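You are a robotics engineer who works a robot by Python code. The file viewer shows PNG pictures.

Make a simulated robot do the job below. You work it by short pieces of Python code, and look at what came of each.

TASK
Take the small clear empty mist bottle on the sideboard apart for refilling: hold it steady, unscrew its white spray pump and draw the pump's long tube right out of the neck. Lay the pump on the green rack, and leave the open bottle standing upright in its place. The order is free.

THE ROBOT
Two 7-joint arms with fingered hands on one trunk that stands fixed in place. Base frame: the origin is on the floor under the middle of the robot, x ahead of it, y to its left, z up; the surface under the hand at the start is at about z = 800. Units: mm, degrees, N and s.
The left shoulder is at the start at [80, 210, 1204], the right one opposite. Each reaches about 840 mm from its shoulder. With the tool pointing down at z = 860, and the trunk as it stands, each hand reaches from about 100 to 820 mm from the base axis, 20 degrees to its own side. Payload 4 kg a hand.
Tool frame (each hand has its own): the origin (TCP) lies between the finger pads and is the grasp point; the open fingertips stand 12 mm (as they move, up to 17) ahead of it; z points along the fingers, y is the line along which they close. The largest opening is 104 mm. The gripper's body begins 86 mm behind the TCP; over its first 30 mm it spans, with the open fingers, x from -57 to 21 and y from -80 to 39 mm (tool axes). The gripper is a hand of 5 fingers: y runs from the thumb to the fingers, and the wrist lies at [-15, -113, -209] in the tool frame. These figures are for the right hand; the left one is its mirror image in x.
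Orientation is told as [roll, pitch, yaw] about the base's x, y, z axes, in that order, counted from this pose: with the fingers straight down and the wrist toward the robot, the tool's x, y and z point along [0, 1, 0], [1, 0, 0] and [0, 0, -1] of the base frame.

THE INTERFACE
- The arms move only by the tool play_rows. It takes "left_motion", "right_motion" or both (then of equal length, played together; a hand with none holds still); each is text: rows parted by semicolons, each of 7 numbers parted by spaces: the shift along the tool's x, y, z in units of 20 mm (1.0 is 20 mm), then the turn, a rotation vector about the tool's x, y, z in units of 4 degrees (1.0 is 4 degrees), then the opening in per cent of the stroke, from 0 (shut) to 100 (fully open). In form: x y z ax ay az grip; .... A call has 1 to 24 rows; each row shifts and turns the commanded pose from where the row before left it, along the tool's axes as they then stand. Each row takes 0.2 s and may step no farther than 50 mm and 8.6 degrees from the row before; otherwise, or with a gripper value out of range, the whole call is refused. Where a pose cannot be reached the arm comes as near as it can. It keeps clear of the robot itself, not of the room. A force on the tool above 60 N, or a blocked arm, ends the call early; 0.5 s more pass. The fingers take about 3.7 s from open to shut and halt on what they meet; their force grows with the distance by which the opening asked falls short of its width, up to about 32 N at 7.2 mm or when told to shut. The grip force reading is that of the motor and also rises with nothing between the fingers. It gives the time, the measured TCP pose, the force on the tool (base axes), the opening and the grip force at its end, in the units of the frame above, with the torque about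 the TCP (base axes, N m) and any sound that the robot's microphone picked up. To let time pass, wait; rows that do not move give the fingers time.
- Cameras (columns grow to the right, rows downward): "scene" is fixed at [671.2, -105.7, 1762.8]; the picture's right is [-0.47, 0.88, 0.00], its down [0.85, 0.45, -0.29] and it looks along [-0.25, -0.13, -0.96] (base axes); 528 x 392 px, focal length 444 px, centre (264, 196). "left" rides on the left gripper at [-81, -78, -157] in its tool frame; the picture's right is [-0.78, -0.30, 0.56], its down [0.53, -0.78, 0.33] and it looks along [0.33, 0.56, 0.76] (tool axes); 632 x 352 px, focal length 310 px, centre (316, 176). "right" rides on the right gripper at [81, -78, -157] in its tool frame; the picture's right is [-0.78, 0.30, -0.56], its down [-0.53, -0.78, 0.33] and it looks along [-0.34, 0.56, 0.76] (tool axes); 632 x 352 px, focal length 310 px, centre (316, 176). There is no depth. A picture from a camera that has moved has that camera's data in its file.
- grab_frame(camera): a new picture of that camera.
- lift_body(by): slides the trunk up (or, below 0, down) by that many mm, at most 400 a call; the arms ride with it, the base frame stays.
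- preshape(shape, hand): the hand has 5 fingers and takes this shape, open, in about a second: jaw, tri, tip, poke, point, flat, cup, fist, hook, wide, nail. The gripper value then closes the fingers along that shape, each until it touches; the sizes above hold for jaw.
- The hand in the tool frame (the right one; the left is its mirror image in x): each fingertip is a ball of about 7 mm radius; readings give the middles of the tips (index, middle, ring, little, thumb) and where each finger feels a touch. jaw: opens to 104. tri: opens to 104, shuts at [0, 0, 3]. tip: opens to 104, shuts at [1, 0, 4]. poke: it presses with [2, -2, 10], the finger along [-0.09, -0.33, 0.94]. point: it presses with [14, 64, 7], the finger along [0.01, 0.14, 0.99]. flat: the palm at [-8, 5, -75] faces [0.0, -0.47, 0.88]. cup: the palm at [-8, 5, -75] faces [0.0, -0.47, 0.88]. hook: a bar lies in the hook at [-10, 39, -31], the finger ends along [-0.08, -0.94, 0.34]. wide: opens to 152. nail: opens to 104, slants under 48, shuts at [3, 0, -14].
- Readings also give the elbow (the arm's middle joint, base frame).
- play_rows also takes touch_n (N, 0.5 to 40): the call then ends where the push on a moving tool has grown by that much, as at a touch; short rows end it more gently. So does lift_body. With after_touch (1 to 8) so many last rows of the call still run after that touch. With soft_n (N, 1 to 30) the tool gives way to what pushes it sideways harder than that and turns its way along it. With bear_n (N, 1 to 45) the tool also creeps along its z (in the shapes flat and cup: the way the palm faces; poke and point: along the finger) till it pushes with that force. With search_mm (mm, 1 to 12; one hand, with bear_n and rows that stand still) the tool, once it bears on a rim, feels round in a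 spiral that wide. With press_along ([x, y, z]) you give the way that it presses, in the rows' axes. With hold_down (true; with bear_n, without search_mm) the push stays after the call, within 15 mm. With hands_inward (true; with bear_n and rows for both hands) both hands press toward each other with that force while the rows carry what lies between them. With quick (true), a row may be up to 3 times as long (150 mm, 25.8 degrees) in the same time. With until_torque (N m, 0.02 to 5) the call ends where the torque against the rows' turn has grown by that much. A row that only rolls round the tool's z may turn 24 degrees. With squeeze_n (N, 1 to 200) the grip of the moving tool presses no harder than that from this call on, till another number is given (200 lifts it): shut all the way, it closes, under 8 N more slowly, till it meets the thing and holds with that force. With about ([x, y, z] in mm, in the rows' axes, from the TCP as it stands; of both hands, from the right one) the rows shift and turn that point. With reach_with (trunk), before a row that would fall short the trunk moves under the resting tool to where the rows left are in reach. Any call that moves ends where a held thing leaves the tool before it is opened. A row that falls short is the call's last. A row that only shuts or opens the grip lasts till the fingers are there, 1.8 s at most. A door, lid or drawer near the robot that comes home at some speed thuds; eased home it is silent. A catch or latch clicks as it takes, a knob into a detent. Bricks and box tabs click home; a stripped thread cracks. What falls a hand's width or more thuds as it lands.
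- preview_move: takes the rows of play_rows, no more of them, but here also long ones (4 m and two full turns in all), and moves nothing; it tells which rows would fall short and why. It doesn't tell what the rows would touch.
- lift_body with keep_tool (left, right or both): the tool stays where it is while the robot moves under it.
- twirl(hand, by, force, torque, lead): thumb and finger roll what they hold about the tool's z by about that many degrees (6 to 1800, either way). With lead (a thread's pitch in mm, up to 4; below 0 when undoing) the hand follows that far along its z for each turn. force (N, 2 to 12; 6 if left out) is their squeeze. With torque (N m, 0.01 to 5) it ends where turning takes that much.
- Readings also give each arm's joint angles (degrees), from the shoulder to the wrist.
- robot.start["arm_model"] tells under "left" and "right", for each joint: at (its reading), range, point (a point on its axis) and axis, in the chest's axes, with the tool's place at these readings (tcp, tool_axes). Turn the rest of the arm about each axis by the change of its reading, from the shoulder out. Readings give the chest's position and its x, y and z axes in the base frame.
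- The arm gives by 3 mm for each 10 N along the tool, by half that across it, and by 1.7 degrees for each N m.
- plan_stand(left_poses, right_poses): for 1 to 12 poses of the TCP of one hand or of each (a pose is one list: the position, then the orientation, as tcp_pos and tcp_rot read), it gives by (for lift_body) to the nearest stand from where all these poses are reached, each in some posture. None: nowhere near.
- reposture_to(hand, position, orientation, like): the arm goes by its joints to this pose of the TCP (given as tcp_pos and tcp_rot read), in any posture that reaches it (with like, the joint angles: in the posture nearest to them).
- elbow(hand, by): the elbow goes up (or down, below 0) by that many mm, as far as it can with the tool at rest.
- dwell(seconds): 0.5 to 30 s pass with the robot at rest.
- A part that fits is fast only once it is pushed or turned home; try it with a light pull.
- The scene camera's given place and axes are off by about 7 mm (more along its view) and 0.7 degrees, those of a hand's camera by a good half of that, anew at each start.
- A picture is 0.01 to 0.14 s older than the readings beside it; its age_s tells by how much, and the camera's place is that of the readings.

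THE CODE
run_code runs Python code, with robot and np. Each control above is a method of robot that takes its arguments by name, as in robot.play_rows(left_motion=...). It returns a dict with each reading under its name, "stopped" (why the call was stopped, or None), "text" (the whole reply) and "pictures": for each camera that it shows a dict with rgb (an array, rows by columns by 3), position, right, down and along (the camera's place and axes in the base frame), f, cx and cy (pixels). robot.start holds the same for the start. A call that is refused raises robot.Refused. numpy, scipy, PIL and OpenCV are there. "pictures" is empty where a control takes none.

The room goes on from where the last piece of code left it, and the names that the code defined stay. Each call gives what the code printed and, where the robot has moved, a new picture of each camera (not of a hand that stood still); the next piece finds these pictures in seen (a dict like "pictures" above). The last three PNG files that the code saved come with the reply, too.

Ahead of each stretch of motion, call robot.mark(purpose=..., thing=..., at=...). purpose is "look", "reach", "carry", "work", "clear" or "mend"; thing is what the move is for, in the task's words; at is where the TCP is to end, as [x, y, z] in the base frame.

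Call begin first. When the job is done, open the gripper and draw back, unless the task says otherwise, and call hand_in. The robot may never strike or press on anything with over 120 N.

Request:
begin()

```text
The code runs in /workdir/runs/start0.
time: 0.0
left_tcp_pos: [465.8, -71.9, 1086.7]
left_tcp_rot: [0.1, 0.3, 0.0]
left_contact_force: [-0.3, -0.3, 0.1]
left_ft_torque: [-0.03, 0.0, 0.01]
left_gripper_width: 103.9
left_gripper_force: 0.1
left_shape: jaw
left_fingertips: [[-6.0, 57.9, 3.0], [10.6, 59.3, 4.5], [28.2, 60.0, 0.2], [43.0, 56.4, -19.2], [0.4, -58.6, 2.3]]
left_joint angles: [-50.8, 58.4, 8.5, 91.7, -36.1, -115.3, 18.7]
left_elbow: [232.0, 20.1, 1026.4]
right_tcp_pos: [374.6, -406.1, 1070.7]
right_tcp_rot: [0.1, 0.1, 0.1]
right_contact_force: [-0.4, 1.2, 0.0]
right_ft_torque: [-0.03, -0.02, 0.01]
right_gripper_width: 104.0
right_gripper_force: 0.1
right_shape: jaw
right_fingertips: [[5.8, 57.7, 2.9], [-10.8, 58.6, 4.1], [-29.0, 59.2, 0.7], [-42.7, 56.2, -19.1], [-0.9, -59.2, 1.9]]
right_joint angles: [75.3, 53.4, -29.8, 115.6, 59.4, -115.4, -0.2]
right_elbow: [130.2, -434.7, 1011.1]
trunk travel left (down, up): [-579.0, 261.0]
chest position: [2.4, -1.4, 1204.3]
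chest axes: [[1.0, -0.0002, -0.002], [0.0002, 1.0, 0.0018], [0.002, -0.0018, 1.0]]
at 0 s; pictures: scene, right, left
```

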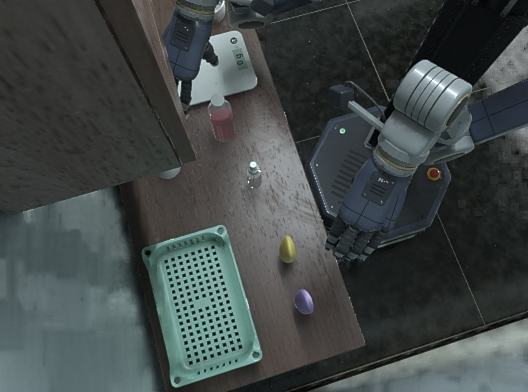

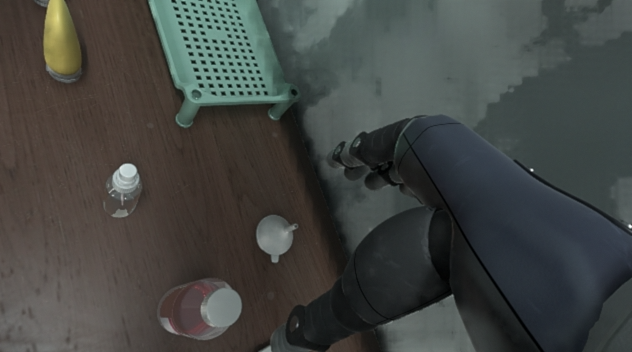

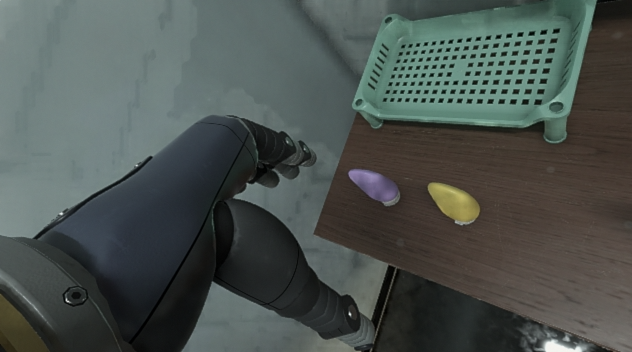

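```python
from PIL import Image
import json
S=robot.start
print(S.keys())
print(json.dumps(S['arm_model'],default=lambda o: np.array(o).tolist()))
for k,p in S['pictures'].items():
    print(k,{a:(np.round(b,3).tolist() if a!='rgb' else b.shape) for a,b in p.items()})
    im=Image.fromarray(p['rgb']); im.resize((im.width*3,im.height*3),Image.LANCZOS).save(f'{k}0.png')
```

```text
dict_keys(['stopped', 'text', 'time', 'left_tcp_pos', 'left_tcp_rot', 'left_contact_force', 'left_ft_torque', 'left_gripper_width', 'left_gripper_force', 'left_shape', 'left_fingertips', 'left_joint angles', 'left_elbow', 'right_tcp_pos', 'right_tcp_rot', 'right_contact_force', 'right_ft_torque', 'right_gripper_width', 'right_gripper_force', 'right_shape', 'right_fingertips', 'right_joint angles', 'right_elbow', 'trunk travel left (down, up)', 'chest position', 'chest axes', 'pictures', 'arm_model'])
{"left": {"at": [-50.84, 58.36, 8.46, 91.74, -36.08, -115.35, 18.7], "range": [[-107.0, 107.0], [-66.0, 124.0], [-147.0, 147.0], [2.0, 147.0], [-164.0, 164.0], [-115.0, 115.0], [-172.0, 172.0]], "point": [[77.4, 212.3, 69.9], [77.6, 212.2, -0.1], [126.0, 152.7, -47.1], [230.4, 20.0, -173.7], [260.0, 5.8, -81.3], [346.4, -52.9, 94.0], [388.7, -53.0, 38.2]], "axis": [[-0.002, 0.0018, 1.0], [-0.7753, -0.6315, -0.0004], [-0.5387, 0.661, 0.5223], [-0.7184, -0.6843, 0.125], [-0.4234, 0.2876, -0.8591], [-0.2556, -0.9477, -0.1913], [-0.6042, 0.0022, 0.7968]], "slides": [false, false, false, false, false, false, false], "tcp": [460.5, -68.4, -114.9], "tool_axes": [[0.0002, 1.0, -0.0026], [1.0, -0.0002, 0.003], [0.003, -0.0026, -1.0]]}, "right": {"at": [75.34, 53.36, -29.76, 115.63, 59.45, -115.35, -0.22], "range": [[-107.0, 107.0], [-66.0, 124.0], [-147.0, 147.0], [2.0, 147.0], [-164.0, 164.0], [-115.0, 115.0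], [-172.0, 172.0]], "point": [[77.4, -207.7, 70.6], [77.6, -207.8, 0.6], [95.9, -277.8, -52.9], [126.7, -433.6, -191.8], [162.0, -416.4, -102.0], [256.2, -416.7, 79.0], [298.5, -416.8, 23.2]], "axis": [[0.002, -0.0018, -1.0], [-0.9674, -0.2532, -0.0015], [0.2044, -0.7774, -0.5949], [-0.7656, -0.5056, 0.3977], [0.4616, -0.0012, 0.8871], [-0.0034, -1.0, 0.0004], [0.604, -0.0023, -0.7969]], "slides": [false, false, false, false, false, false, false], "tcp": [370.2, -402.3, -129.9], "tool_axes": [[0.0003, 1.0, -0.0027], [1.0, -0.0003, 0.0028], [0.0028, -0.0027, -1.0]]}}
scene {'position': [671.2, -105.7, 1762.8], 'right': [-0.467, 0.884, 0.0], 'down': [0.847, 0.447, -0.287], 'along': [-0.254, -0.134, -0.958], 'f': 443.8, 'cx': 264.0, 'cy': 196.0, 'age_s': 0.085, 'rgb': (392, 528, 3)}
right {'position': [296.5, -324.3, 1228.7], 'right': [0.296, -0.777, 0.556], 'down': [-0.778, -0.534, -0.332], 'along': [0.554, -0.334, -0.762], 'f': 310.4, 'cx': 316.0, 'cy': 176.0, 'age_s': 0.035, 'rgb': (352, 632, 3)}
left {'position': [385.9, -153.6, 1243.0], 'right': [-0.298, -0.776, -0.557], 'down': [-0.777, 0.536, -0.331], 'along': [0.555, 0.334, -0.762], 'f': 310.4, 'cx': 316.0, 'cy': 176.0, 'age_s': 0.039, 'rgb': (352, 632, 3)}
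at 0 s; pictures: scene0.png, right0.png, left0.png
```

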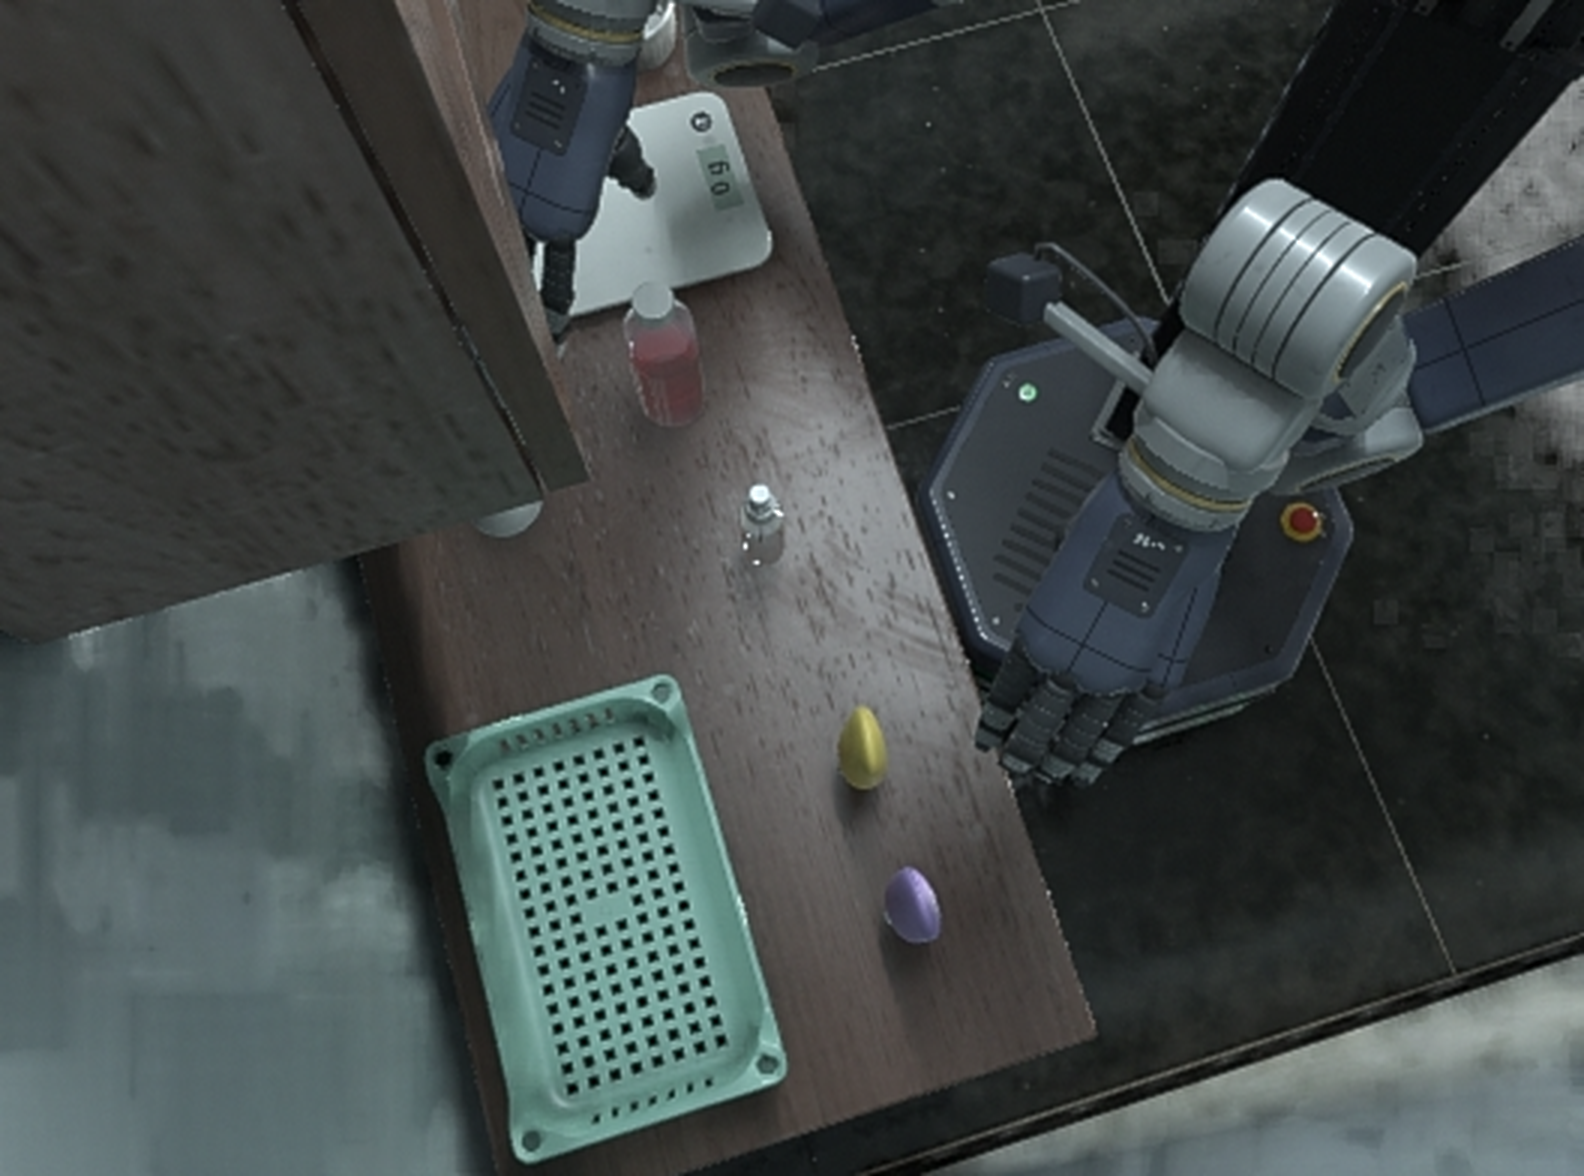

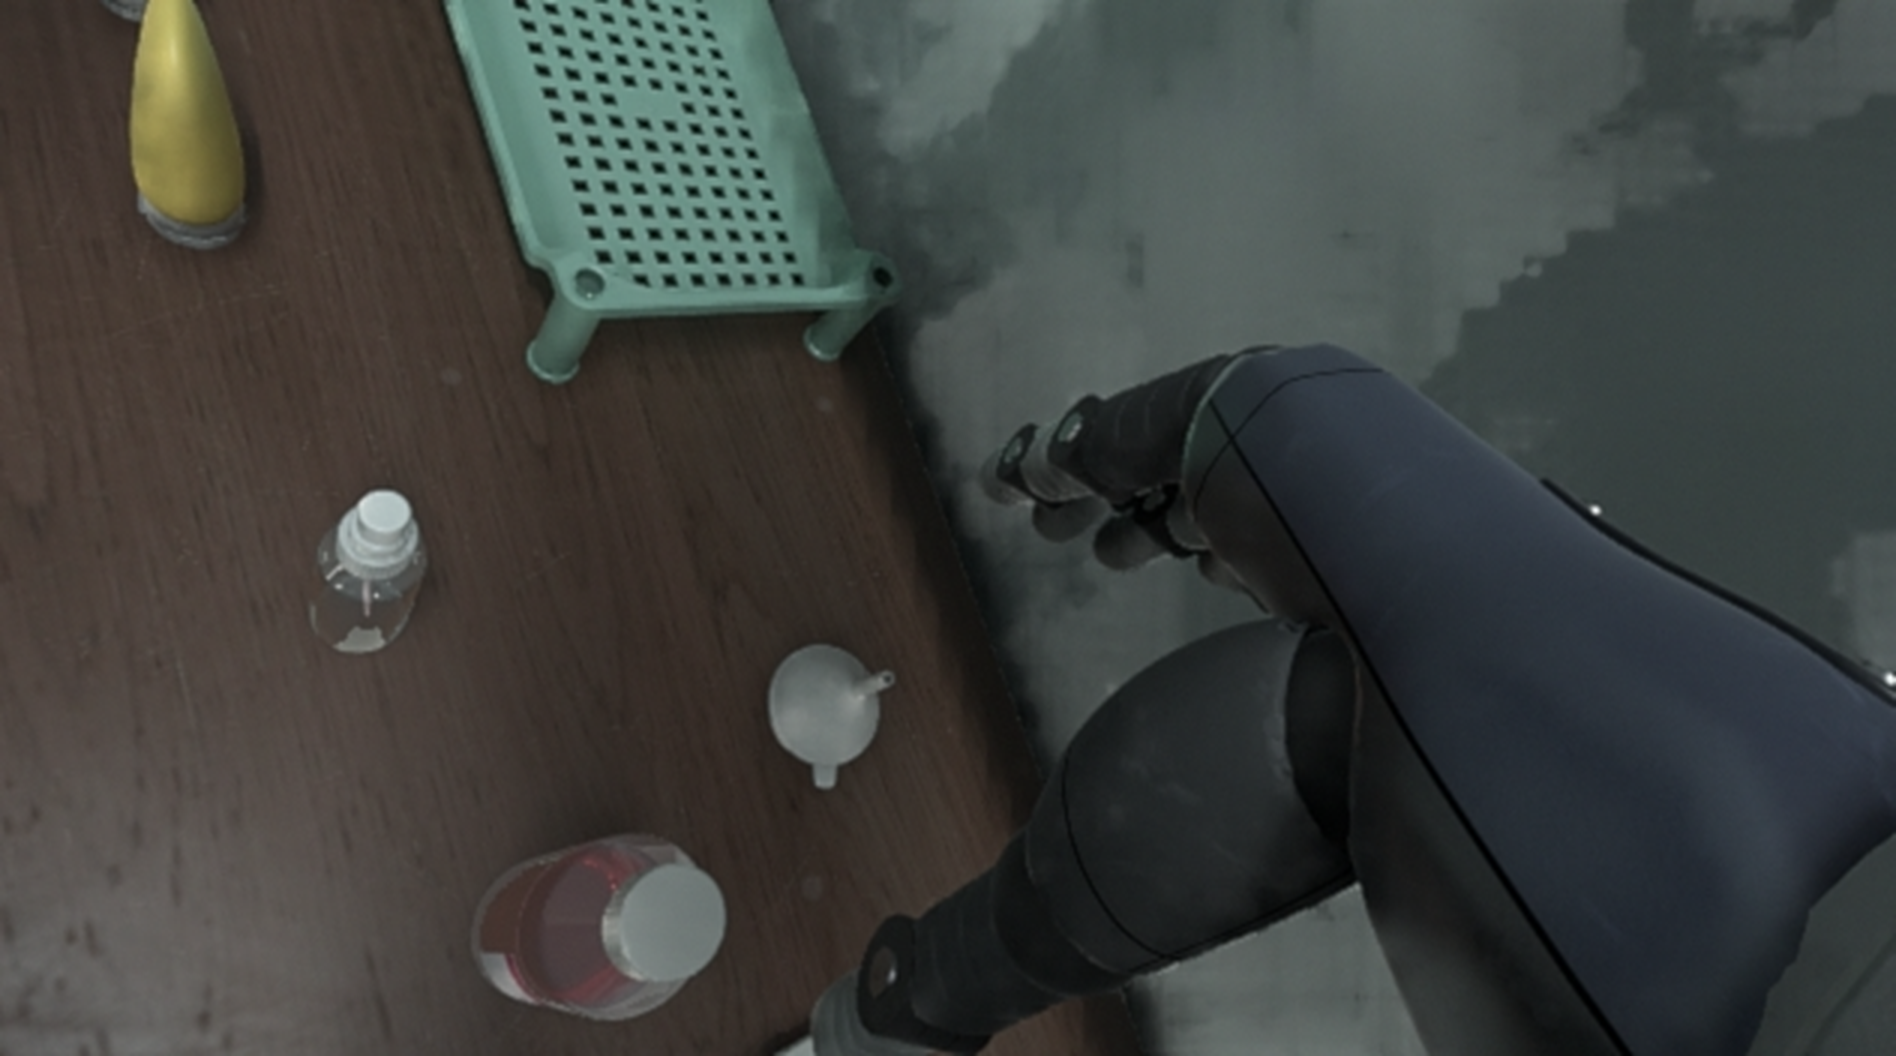

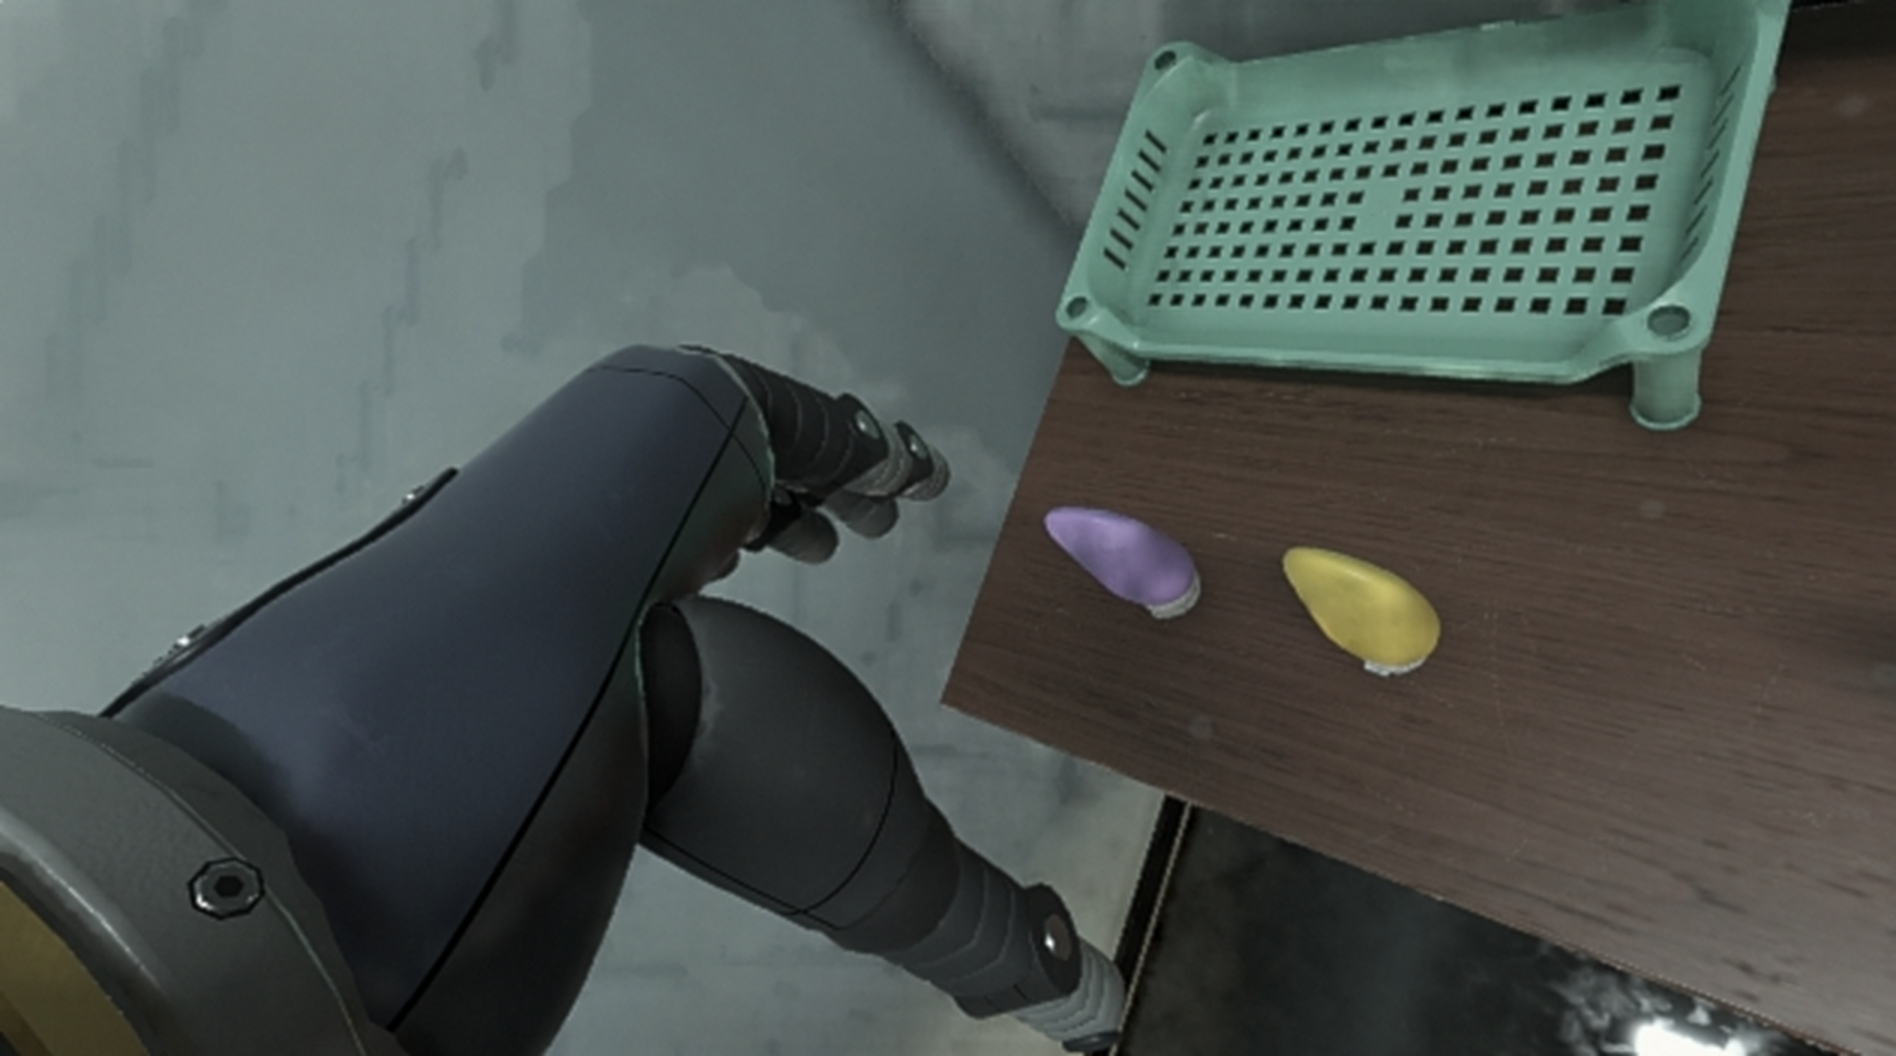

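```python
from scipy.spatial.transform import Rotation as Rot
P0=S['pictures']
def ray(p,u,v):
    d=np.array(p['along'])+np.array(p['right'])*(u-p['cx'])/p['f']+np.array(p['down'])*(v-p['cy'])/p['f']
    return np.array(p['position'],float),d/np.linalg.norm(d)
def onz(p,u,v,z):
    o,d=ray(p,u,v); return o+d*(z-o[2])/d[2]
def tri(*obs):
    A=np.zeros((3,3));b=np.zeros(3)
    R=[ray(*o) for o in obs]
    for o,d in R:
        M=np.eye(3)-np.outer(d,d);A+=M;b+=M@o
    x=np.linalg.solve(A,b)
    return np.round(x,1),[round(float(np.linalg.norm(np.cross(x-o,d))),1) for o,d in R]
def proj(p,X):
    d=np.array(X,float)-np.array(p['position']);z=d@np.array(p['along'])
    return np.array([p['cx']+p['f']*(d@np.array(p['right']))/z,p['cy']+p['f']*(d@np.array(p['down']))/z])
def crop(p,box,s,name):
    im=Image.fromarray(p['rgb']).crop(box); im=im.resize((im.width*s,im.height*s),Image.BICUBIC); im.save(name); return im
sc,rc,lc=P0['scene'],P0['right'],P0['left']
print('pump top',tri((sc,760/3,494/3),(rc,384/3,511/3)))
print('bottle base',tri((sc,763/3,548/3),(rc,360/3,612/3)))
print('pink top',tri((sc,653/3,299/3),(rc,671/3,920/3)))
print('rack hole near R',tri((sc,661/3,691/3),(rc,589/3,284/3),(lc,1668/3,319/3)))
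print('rack hole far R',tri((sc,444/3,759/3),(rc,882/3,275/3)))
print('rack hole near L',tri((sc,768/3,1064/3),(lc,1077/3,307/3)))
print('rack hole far L',tri((sc,531/3,1140/3),(lc,1166/3,60/3)))
print('table corner',tri((sc,1096/3,1033/3),(lc,942/3,703/3)))
print('yellow top',tri((sc,864/3,712/3),(lc,1295/3,558/3)))
print('purple top',tri((sc,908/3,875/3),(lc,1055/3,520/3)))
print('grid near R',tri((sc,641/3,742/3),(lc,1615/3,305/3)))
print('grid far R',tri((sc,499/3,784/3),(lc,1669/3,92/3)))
print('grid near L',tri((sc,721/3,1041/3),(lc,1155/3,299/3)))
print('grid far L',tri((sc,573/3,1088/3),(lc,1210/3,139/3)))
for uv in [(1096,1033),(770,90),(360,560),(500,1170)]: print(onz(sc,uv[0]/3,uv[1]/3,800))
print('funnel',onz(rc,824/3,705/3,800))
crop(sc,(230,150,280,200),16,'a.png');crop(rc,(90,150,160,230),12,'b.png')
```

```text
pump top (array([ 402.7, -278.3,  923.5]), [5.7, 5.7])
bottle base (array([ 403. , -278.9,  808.6]), [6.1, 6.1])
pink top (array([ 328.8, -396.2,  975.4]), [5.6, 5.6])
rack hole near R (array([ 545.3, -278.1,  883.2]), [5.4, 5.3, 1.2])
rack hole far R (array([ 651.3, -382.6,  887.5]), [5.8, 5.8])
rack hole near L (array([ 719.4, -101.9,  879.1]), [4.4, 4.4])
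rack hole far L (array([ 826. , -209.2,  878. ]), [3.3, 3.3])
table corner (array([603.4,  86.7, 804.4]), [5.7, 5.7])
yellow top (array([ 507.3, -138.9,  960.5]), [3.2, 3.2])
purple top (array([579.6, -70.1, 942.7]), [4.2, 4.2])
grid near R (array([ 575.9, -276.2,  854.6]), [3.1, 3.1])
grid far R (array([ 646.3, -347.3,  850.7]), [1.9, 1.9])
grid near L (array([ 722.9, -135. ,  844. ]), [4.0, 4.0])
grid far L (array([ 792.5, -205.4,  844.2]), [3.5, 3.5])
[600.22271053  92.75735585 800.        ]
[  33.53269668 -463.68649328  800.        ]
[ 549.4528901  -541.20142845  800.        ]
[ 865.41791656 -223.4891298   800.        ]
funnel [ 471.550948   -482.44396164  800.        ]
at 0 s; pictures: a.png, b.png
```

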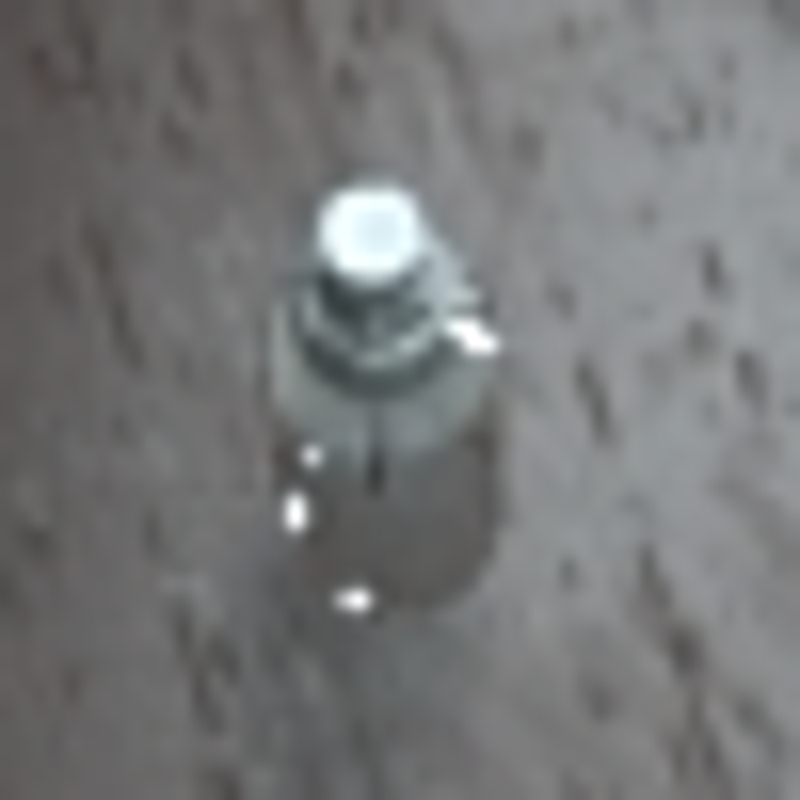

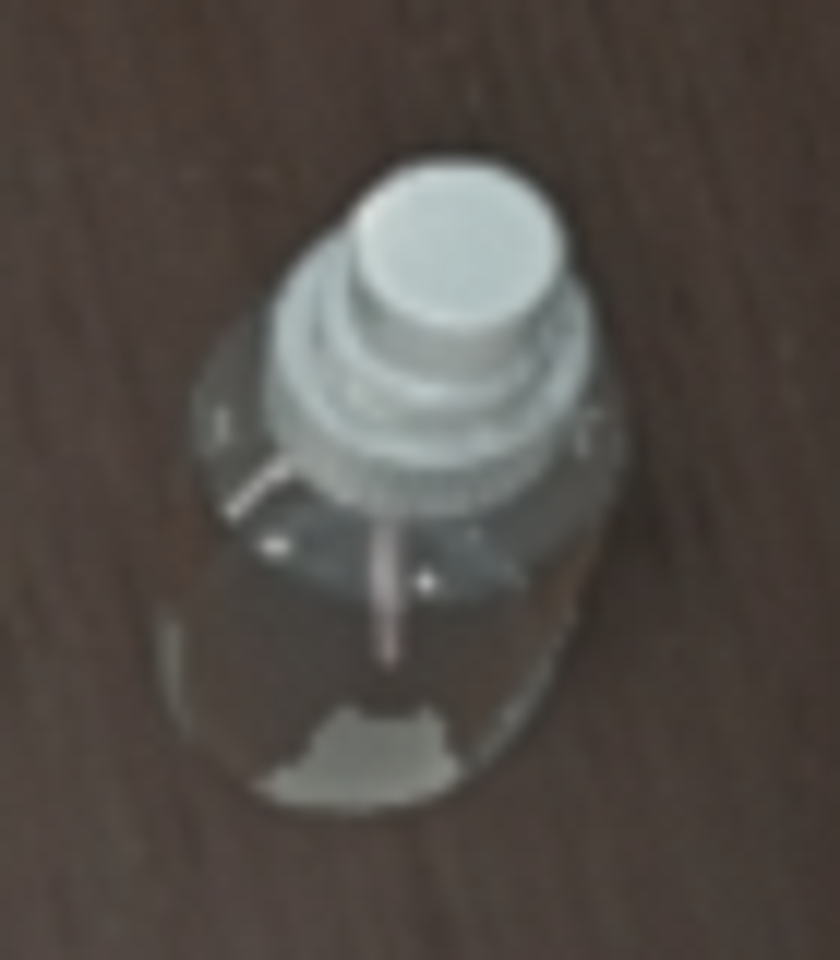

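```python
from scipy.optimize import least_squares
U=np.array([0.713,0.701,0]);U/=np.linalg.norm(U);W=np.array([U[1],-U[0],0])
def uw(X): return np.round([np.dot(X,U),np.dot(X,W),X[2]],1)
o,d=ray(sc,30/3,641/3)
for wall in (771,790,810):
    X=o+d*(wall-o@W)/(d@W); print('cab back bottom',uw(X), 'front',uw(onz(sc,586/3,482/3,X[2])), uw(onz(sc,540/3,495/3,X[2])))
print('scene cam',uw(np.array(sc['position'])))
# average a few frames against grain
def avg(cam,n=6):
    ps=[robot.grab_frame(camera=cam)['pictures'][cam] for _ in range(n)]
    p=dict(ps[-1]);p['rgb']=np.mean([q['rgb'].astype(float) for q in ps],0).round().astype(np.uint8);return p
sc1,rc1,lc1=avg('scene'),avg('right'),avg('left')
print(np.abs(sc1['rgb'].astype(int)-sc['rgb']).mean())
crop(sc1,(130,210,280,392),7,'a.png');crop(rc1,(140,0,320,140),8,'b.png');crop(lc1,(340,0,610,150),6,'c.png')
```

```text
cab back bottom [ 214.3  771.  1305.3] front [ 212.3  567.4 1305.3] [ 212.4  584.8 1305.3]
cab back bottom [ 198.3  790.  1266.6] front [ 196.1  569.2 1266.6] [ 196.2  588.1 1266.6]
cab back bottom [ 181.4  810.  1226. ] front [ 179.   571.1 1226. ] [ 179.2  591.6 1226. ]
scene cam [ 404.5  545.9 1762.8]
0.6435077819006391
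at 0 s; pictures: a.png, b.png, c.png
```

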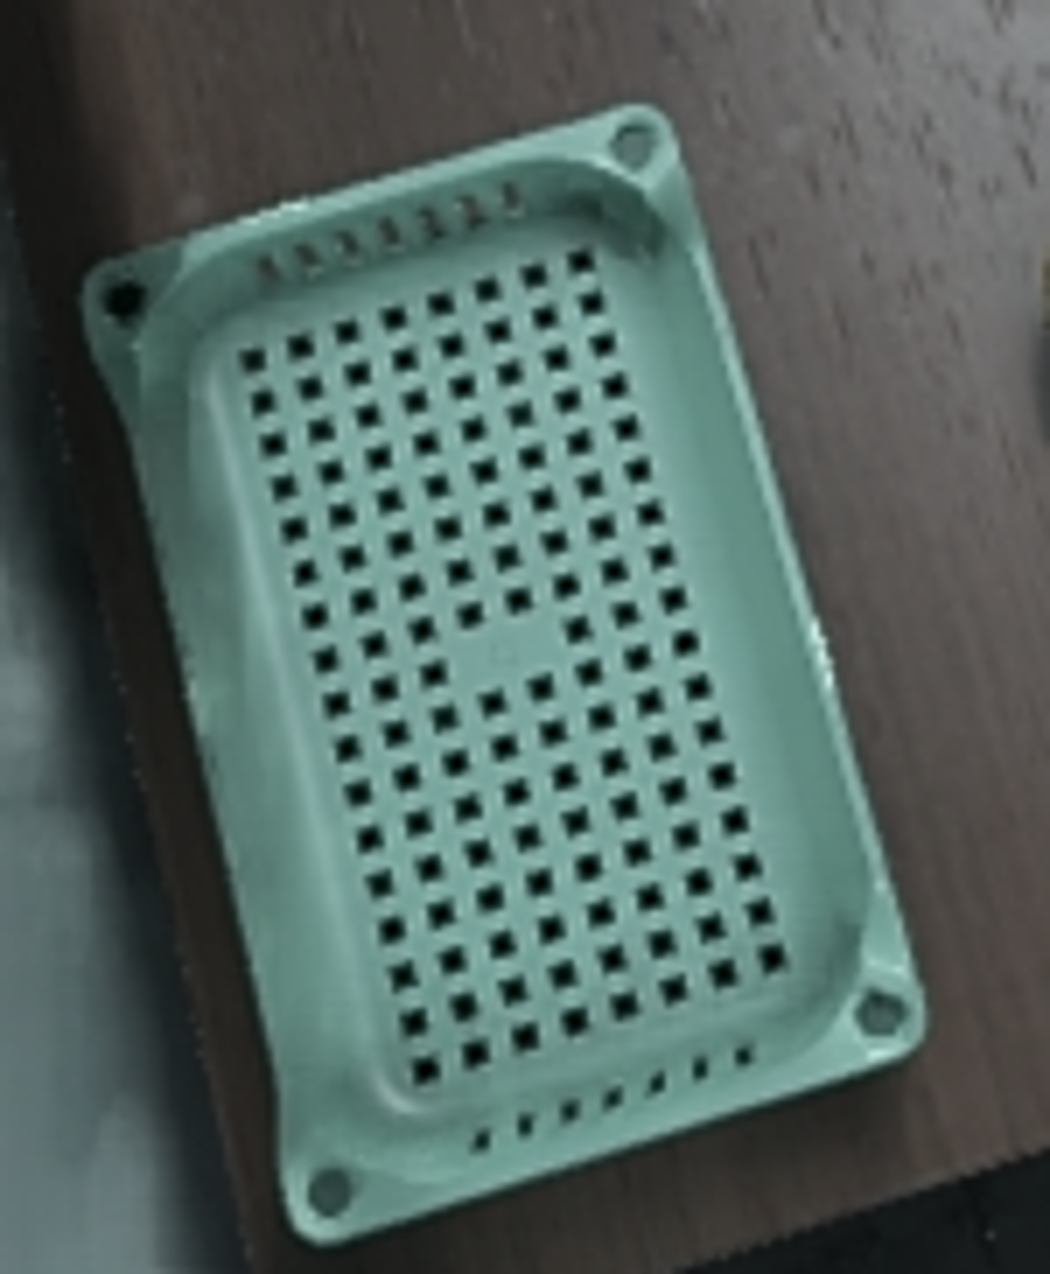

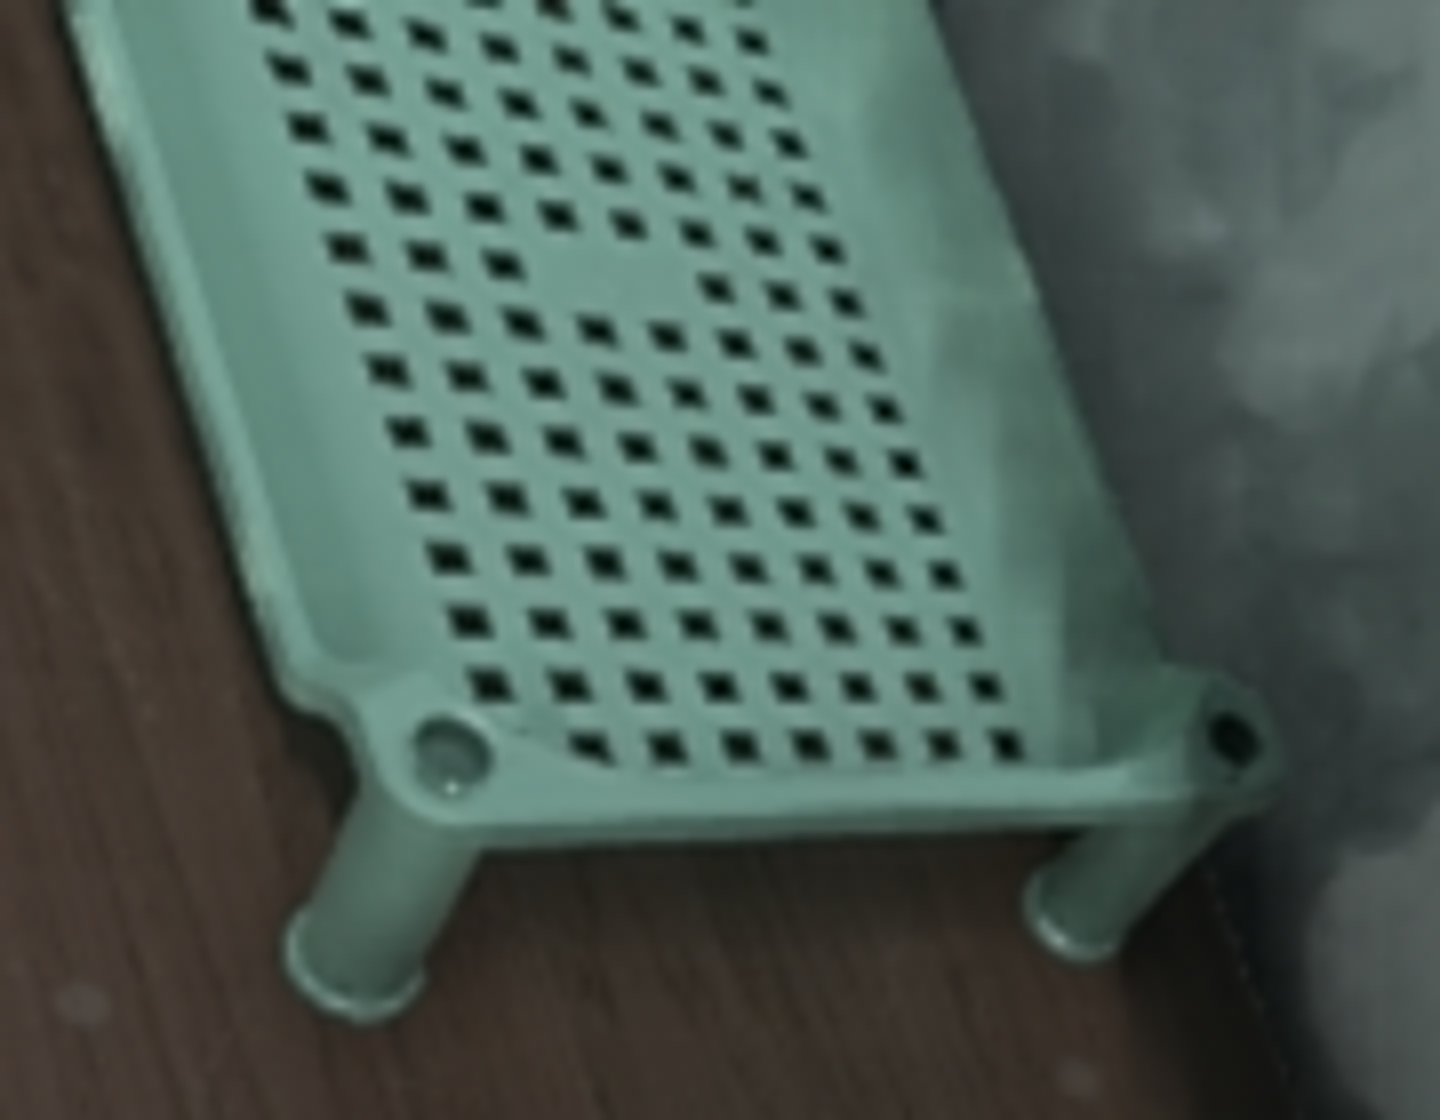

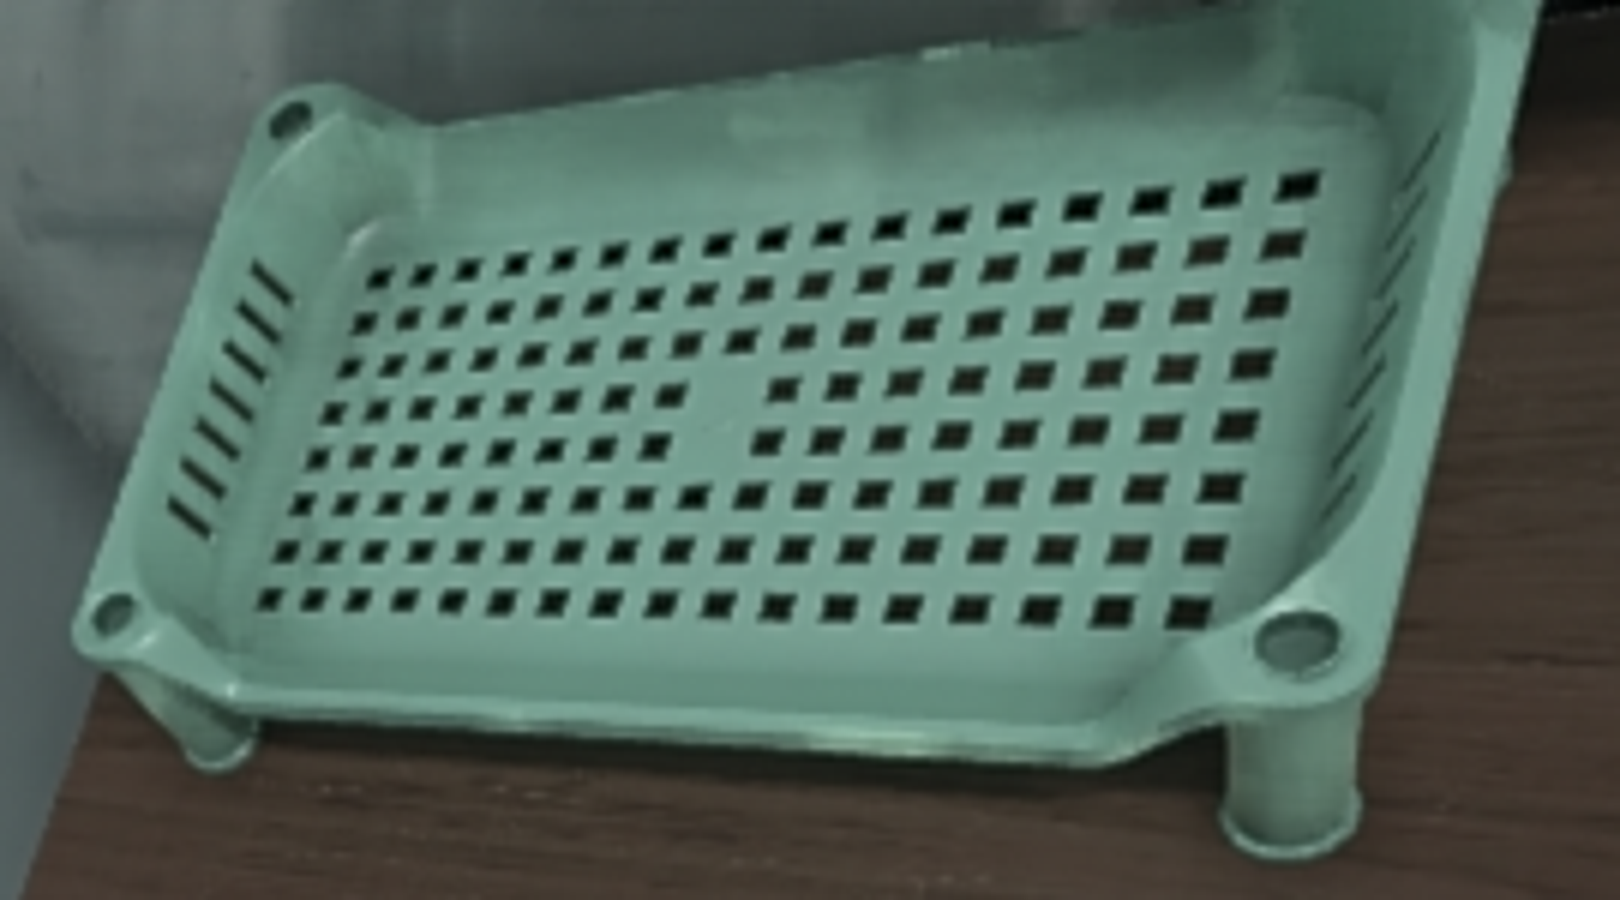

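```python
import cv2
R0=np.array([[0,1,0],[1,0,0],[0,0,-1]],float).T
def Rof(rpy): return Rot.from_euler('xyz',rpy,degrees=True).as_matrix()@R0
def rpyof(R): return Rot.from_matrix(R@R0.T).as_euler('xyz',degrees=True)
def gridobs(p,seeds,skip=()):
    g=p['rgb'].astype(float)[...,1]
    src=np.array([s[0] for s in seeds],np.float32);dst=np.array([s[1] for s in seeds],np.float32)
    for it in range(3):
        H,_=cv2.findHomography(src,dst)
        out=[]
        for i in range(17):
            for j in range(8):
                if (i==8 and j in(3,4)) or (i,j) in skip: continue
                a=np.linspace(-.45,.45,19);I,J=np.meshgrid(i+a,j+a)
                q=cv2.perspectiveTransform(np.stack([I,J],-1).astype(np.float32),H)
                if q.min()<1 or q[...,0].max()>g.shape[1]-1 or q[...,1].max()>g.shape[0]-1: continue
                v=cv2.remap(g.astype(np.float32),q[...,0]-.5,q[...,1]-.5,cv2.INTER_LINEAR)
                bg=np.percentile(v,80)
                if bg-v.min()<40: continue
                w=np.clip(bg-v-0.25*(bg-v.min()),0,None)
                out.append(((i,j),(q*w[...,None]).sum((0,1))/w.sum()))
        src=np.array([s[0] for s in out],np.float32);dst=np.array([s[1] for s in out],np.float32)
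    res=cv2.perspectiveTransform(src[None],H)[0]-dst
    print(len(out),'homog rms',res.std())
    return out
Gs=gridobs(sc1,[((0,0),(130+582/7,210+260/7)),((0,7),(130+253/7,210+359/7)),((16,0),(130+772/7,210+958/7)),((16,7),(130+426/7,210+1069/7))])
Gl=gridobs(lc1,[((0,0),(340+1190/6,611/6)),((0,7),(340+1299/6,185/6)),((16,0),(340+269/6,599/6)),((16,7),(340+379/6,279/6))])
Gr=gridobs(rc1,[((1,0),(140+491/8,686/8)),((0,7),(140+1006/8,746/8)),((11,0),(140+289/8,69/8)),((11,7),(140+790/8,144/8))],skip=[(0,0),(0,1),(0,2)])
def camR(p): return np.array([p['right'],p['down'],p['along']],float).T
def corr(p,c):
    R=camR(p);u_,_,vt=np.linalg.svd(R);R=u_@vt
    R2=R@Rot.from_rotvec(np.radians(c[3:6])).as_matrix()
    q=dict(p);q['position']=np.array(p['position'])+R@c[:3];q['right'],q['down'],q['along']=R2.T;return q
def projN(p,X):
    d=(np.atleast_2d(X)-p['position'])@camR(p);return np.stack([p['cx']+p['f']*d[:,0]/d[:,2],p['cy']+p['f']*d[:,1]/d[:,2]],-1)
GO=[('scene',sc1,Gs),('left',lc1,Gl),('right',rc1,Gr)]
PT={'pump':[('scene',sc1,230+371/16,150+231/16),('right',rc1,90+459/12,150+243/12)],
    'pink':[('scene',sc1,653/3,299/3),('right',rc1,671/3,920/3)],
    'h1':[('scene',sc1,130+633/7,210+142/7),('right',rc1,140+452/8,755/8),('left',lc1,340+1297/6,640/6)],
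    'h2':[('scene',sc1,130+124/7,210+299/7),('right',rc1,140+1233/8,737/8)],
    'h3':[('scene',sc1,130+882/7,210+1014/7),('left',lc1,340+115/6,612/6)],
    'h4':[('scene',sc1,130+330/7,210+1190/7),('left',lc1,340+290/6,120/6)],
    'corner':[('scene',sc1,1096/3,1033/3),('left',lc1,942/3,703/3)]}
CI={'scene':0,'left':6,'right':12}
def gridX(g,ij):
    ij=np.array(ij,float);a=np.radians(g[3]);u=np.array([np.cos(a),np.sin(a),0]);w=np.array([u[1],-u[0],0])
    return g[:3]+(ij[:,:1]-8)*g[4]*u+(ij[:,1:]-3.5)*g[5]*w
EXTRA=[]
def BA():
    names=list(PT)
    x0=np.concatenate([np.zeros(18),[685,-240,847,44.5,12.7,14.3]]+[tri(*[o[1:] for o in PT[n]])[0] for n in names])
    def f(x):
        r=[x[0:3]/[5,5,8],x[3:6]/.5,x[6:9]/[2.5,2.5,4],x[9:12]/.3,x[12:15]/[2.5,2.5,4],x[15:18]/.3]
        for c,p,G in GO:
            r.append(((projN(corr(p,x[CI[c]:CI[c]+6]),gridX(x[18:24],[g[0] for g in G]))-np.array([g[1] for g in G]))/.5).ravel())
        for k,n in enumerate(names):
            for c,p,u,v in PT[n]:
                r.append((projN(corr(p,x[CI[c]:CI[c]+6]),x[24+3*k:27+3*k])[0]-[u,v])/.4)
        for c,p,X,uv,s in EXTRA:
            r.append((projN(corr(p,x[CI[c]:CI[c]+6]),X)[0]-uv)/s)
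        return np.concatenate(r)
    s=least_squares(f,x0);x=s.x;sd=np.sqrt(np.diag(np.linalg.inv(s.jac.T@s.jac)))
    print('cost',s.cost,len(s.fun))
    for c in CI: print(c,x[CI[c]:CI[c]+6].round(2),sd[CI[c]:CI[c]+6].round(2))
    print('grid',x[18:24].round(2),sd[18:24].round(2))
    for k,n in enumerate(names): print(n,x[24+3*k:27+3*k].round(1),sd[24+3*k:27+3*k].round(1))
    return {c:x[CI[c]:CI[c]+6] for c in CI},x[18:24],{n:x[24+3*k:27+3*k] for k,n in enumerate(names)}
CC,GR,PX=BA()
```

```text
134 homog rms 0.040789645
134 homog rms 0.054777656
97 homog rms 0.05974227
cost 10.476235313030347 778
scene [-3.22 -0.26 -2.57 -0.17 -0.47 -0.1 ] [3.56 4.08 6.52 0.28 0.24 0.2 ]
left [-0.3   0.16 -5.5   0.12 -0.31 -0.18] [2.02 1.93 2.74 0.17 0.15 0.18]
right [-1.72 -0.58  4.17 -0.19 -0.21  0.23] [1.97 2.13 2.63 0.17 0.16 0.17]
grid [ 692.94 -247.4   840.7    45.12   12.96   14.46] [4.81 2.29 5.9  0.2  0.15 0.17]
pump [ 406.3 -282.6  921. ] [2.4 2.  5.2]
pink [ 331.4 -402.7  964.8] [2.2 3.  5.3]
h1 [ 550.3 -282.1  876.7] [3.4 2.2 5.5]
h2 [ 658.6 -389.3  877.6] [4.5 3.  5.5]
h3 [ 726.7 -104.9  877.2] [5.1 2.8 5.5]
h4 [ 834.4 -212.7  877.7] [6.4 2.5 5.6]
corner [607.3  84.4 804.4] [4.1 4.4 6.6]
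at 0 s; pictures: none, as the robot has not moved
```

```python
from PIL import ImageDraw
def overlay(p,cam,B,rings,box,s,name,gain=1.0):
    q=corr(p,CC[cam]);pp=dict(p);pp['rgb']=np.clip(p['rgb']*gain,0,255).astype(np.uint8)
    im=crop(pp,box,s,name);d=ImageDraw.Draw(im)
    t=np.linspace(0,2*np.pi,49)
    for z,r,col in rings:
        X=np.stack([B[0]+r*np.cos(t),B[1]+r*np.sin(t),z+0*t],-1)
        uv=(projN(q,X)-box[:2])*s
        for a in uv: d.ellipse([a[0]-1.2,a[1]-1.2,a[0]+1.2,a[1]+1.2],fill=col)
    im.save(name)
B=PX['pump'].copy()
rings=[(921,7.1,'red'),(897,11.5,'blue'),(883,11.5,'cyan'),(868,16,'yellow'),(806,16,'lime')]
overlay(rc1,'right',B,rings,(90,150,160,230),12,'b.png',1.3);overlay(sc1,'scene',B,rings,(230,150,280,200),16,'a.png')
scc,rcc,lcc=corr(sc1,CC['scene']),corr(rc1,CC['right']),corr(lc1,CC['left'])
print('foot',tri((rcc,140+355/8,965/8),(lcc,340+1291/6,820/6)))
print('yellow top',tri((scc,864/3,712/3),(lcc,1295/3,558/3)),'base',tri((rcc,192/3,205/3),(lcc,1392/3,640/3)))
print('purple top',tri((scc,908/3,875/3),(lcc,1055/3,520/3)))
U=np.array([np.cos(np.radians(45)),np.sin(np.radians(45)),0]);W=np.array([U[1],-U[0],0])
for uv in [(1096,1033),(770,90),(360,560),(500,1170)]: print(uw(onz(scc,uv[0]/3,uv[1]/3,802)))
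for n in PX: print(n,uw(PX[n]))
print(uw(GR[:3]))
# front wall of rack
for z in (855,860,865,870): print(z,uw(onz(scc,130+800/7,210+570/7,z)),uw(onz(lcc,340+700/6,712/6,z)))
```

```text
foot (array([ 550.1, -282.3,  804.9]), [0.9, 0.9])
yellow top (array([ 511.7, -142.8,  953.6]), [7.3, 7.3]) base (array([ 515.8, -142.7,  814.1]), [0.6, 0.6])
purple top (array([584.3, -72.7, 940.6]), [8.9, 8.9])
[489.3 369.5 802. ]
[-303.8  365.5  802. ]
[  6.  784.1 802. ]
[455.  781.1 802. ]
pump [ 87.4 487.1 921. ]
pink [-50.4 519.1 964.8]
h1 [189.6 588.6 876.7]
h2 [190.4 741.  877.6]
h3 [439.6 588.1 877.2]
h4 [439.6 740.5 877.7]
corner [489.1 369.8 804.4]
[315.  664.9 840.7]
855 [318.9 576.5 855. ] [294.2 579.7 855. ]
860 [319.3 576.4 860. ] [292.5 577.1 860. ]
865 [319.7 576.2 865. ] [290.8 574.6 865. ]
870 [320.2 576.1 870. ] [289.1 572.  870. ]
at 0 s; pictures: b.png, a.png
```

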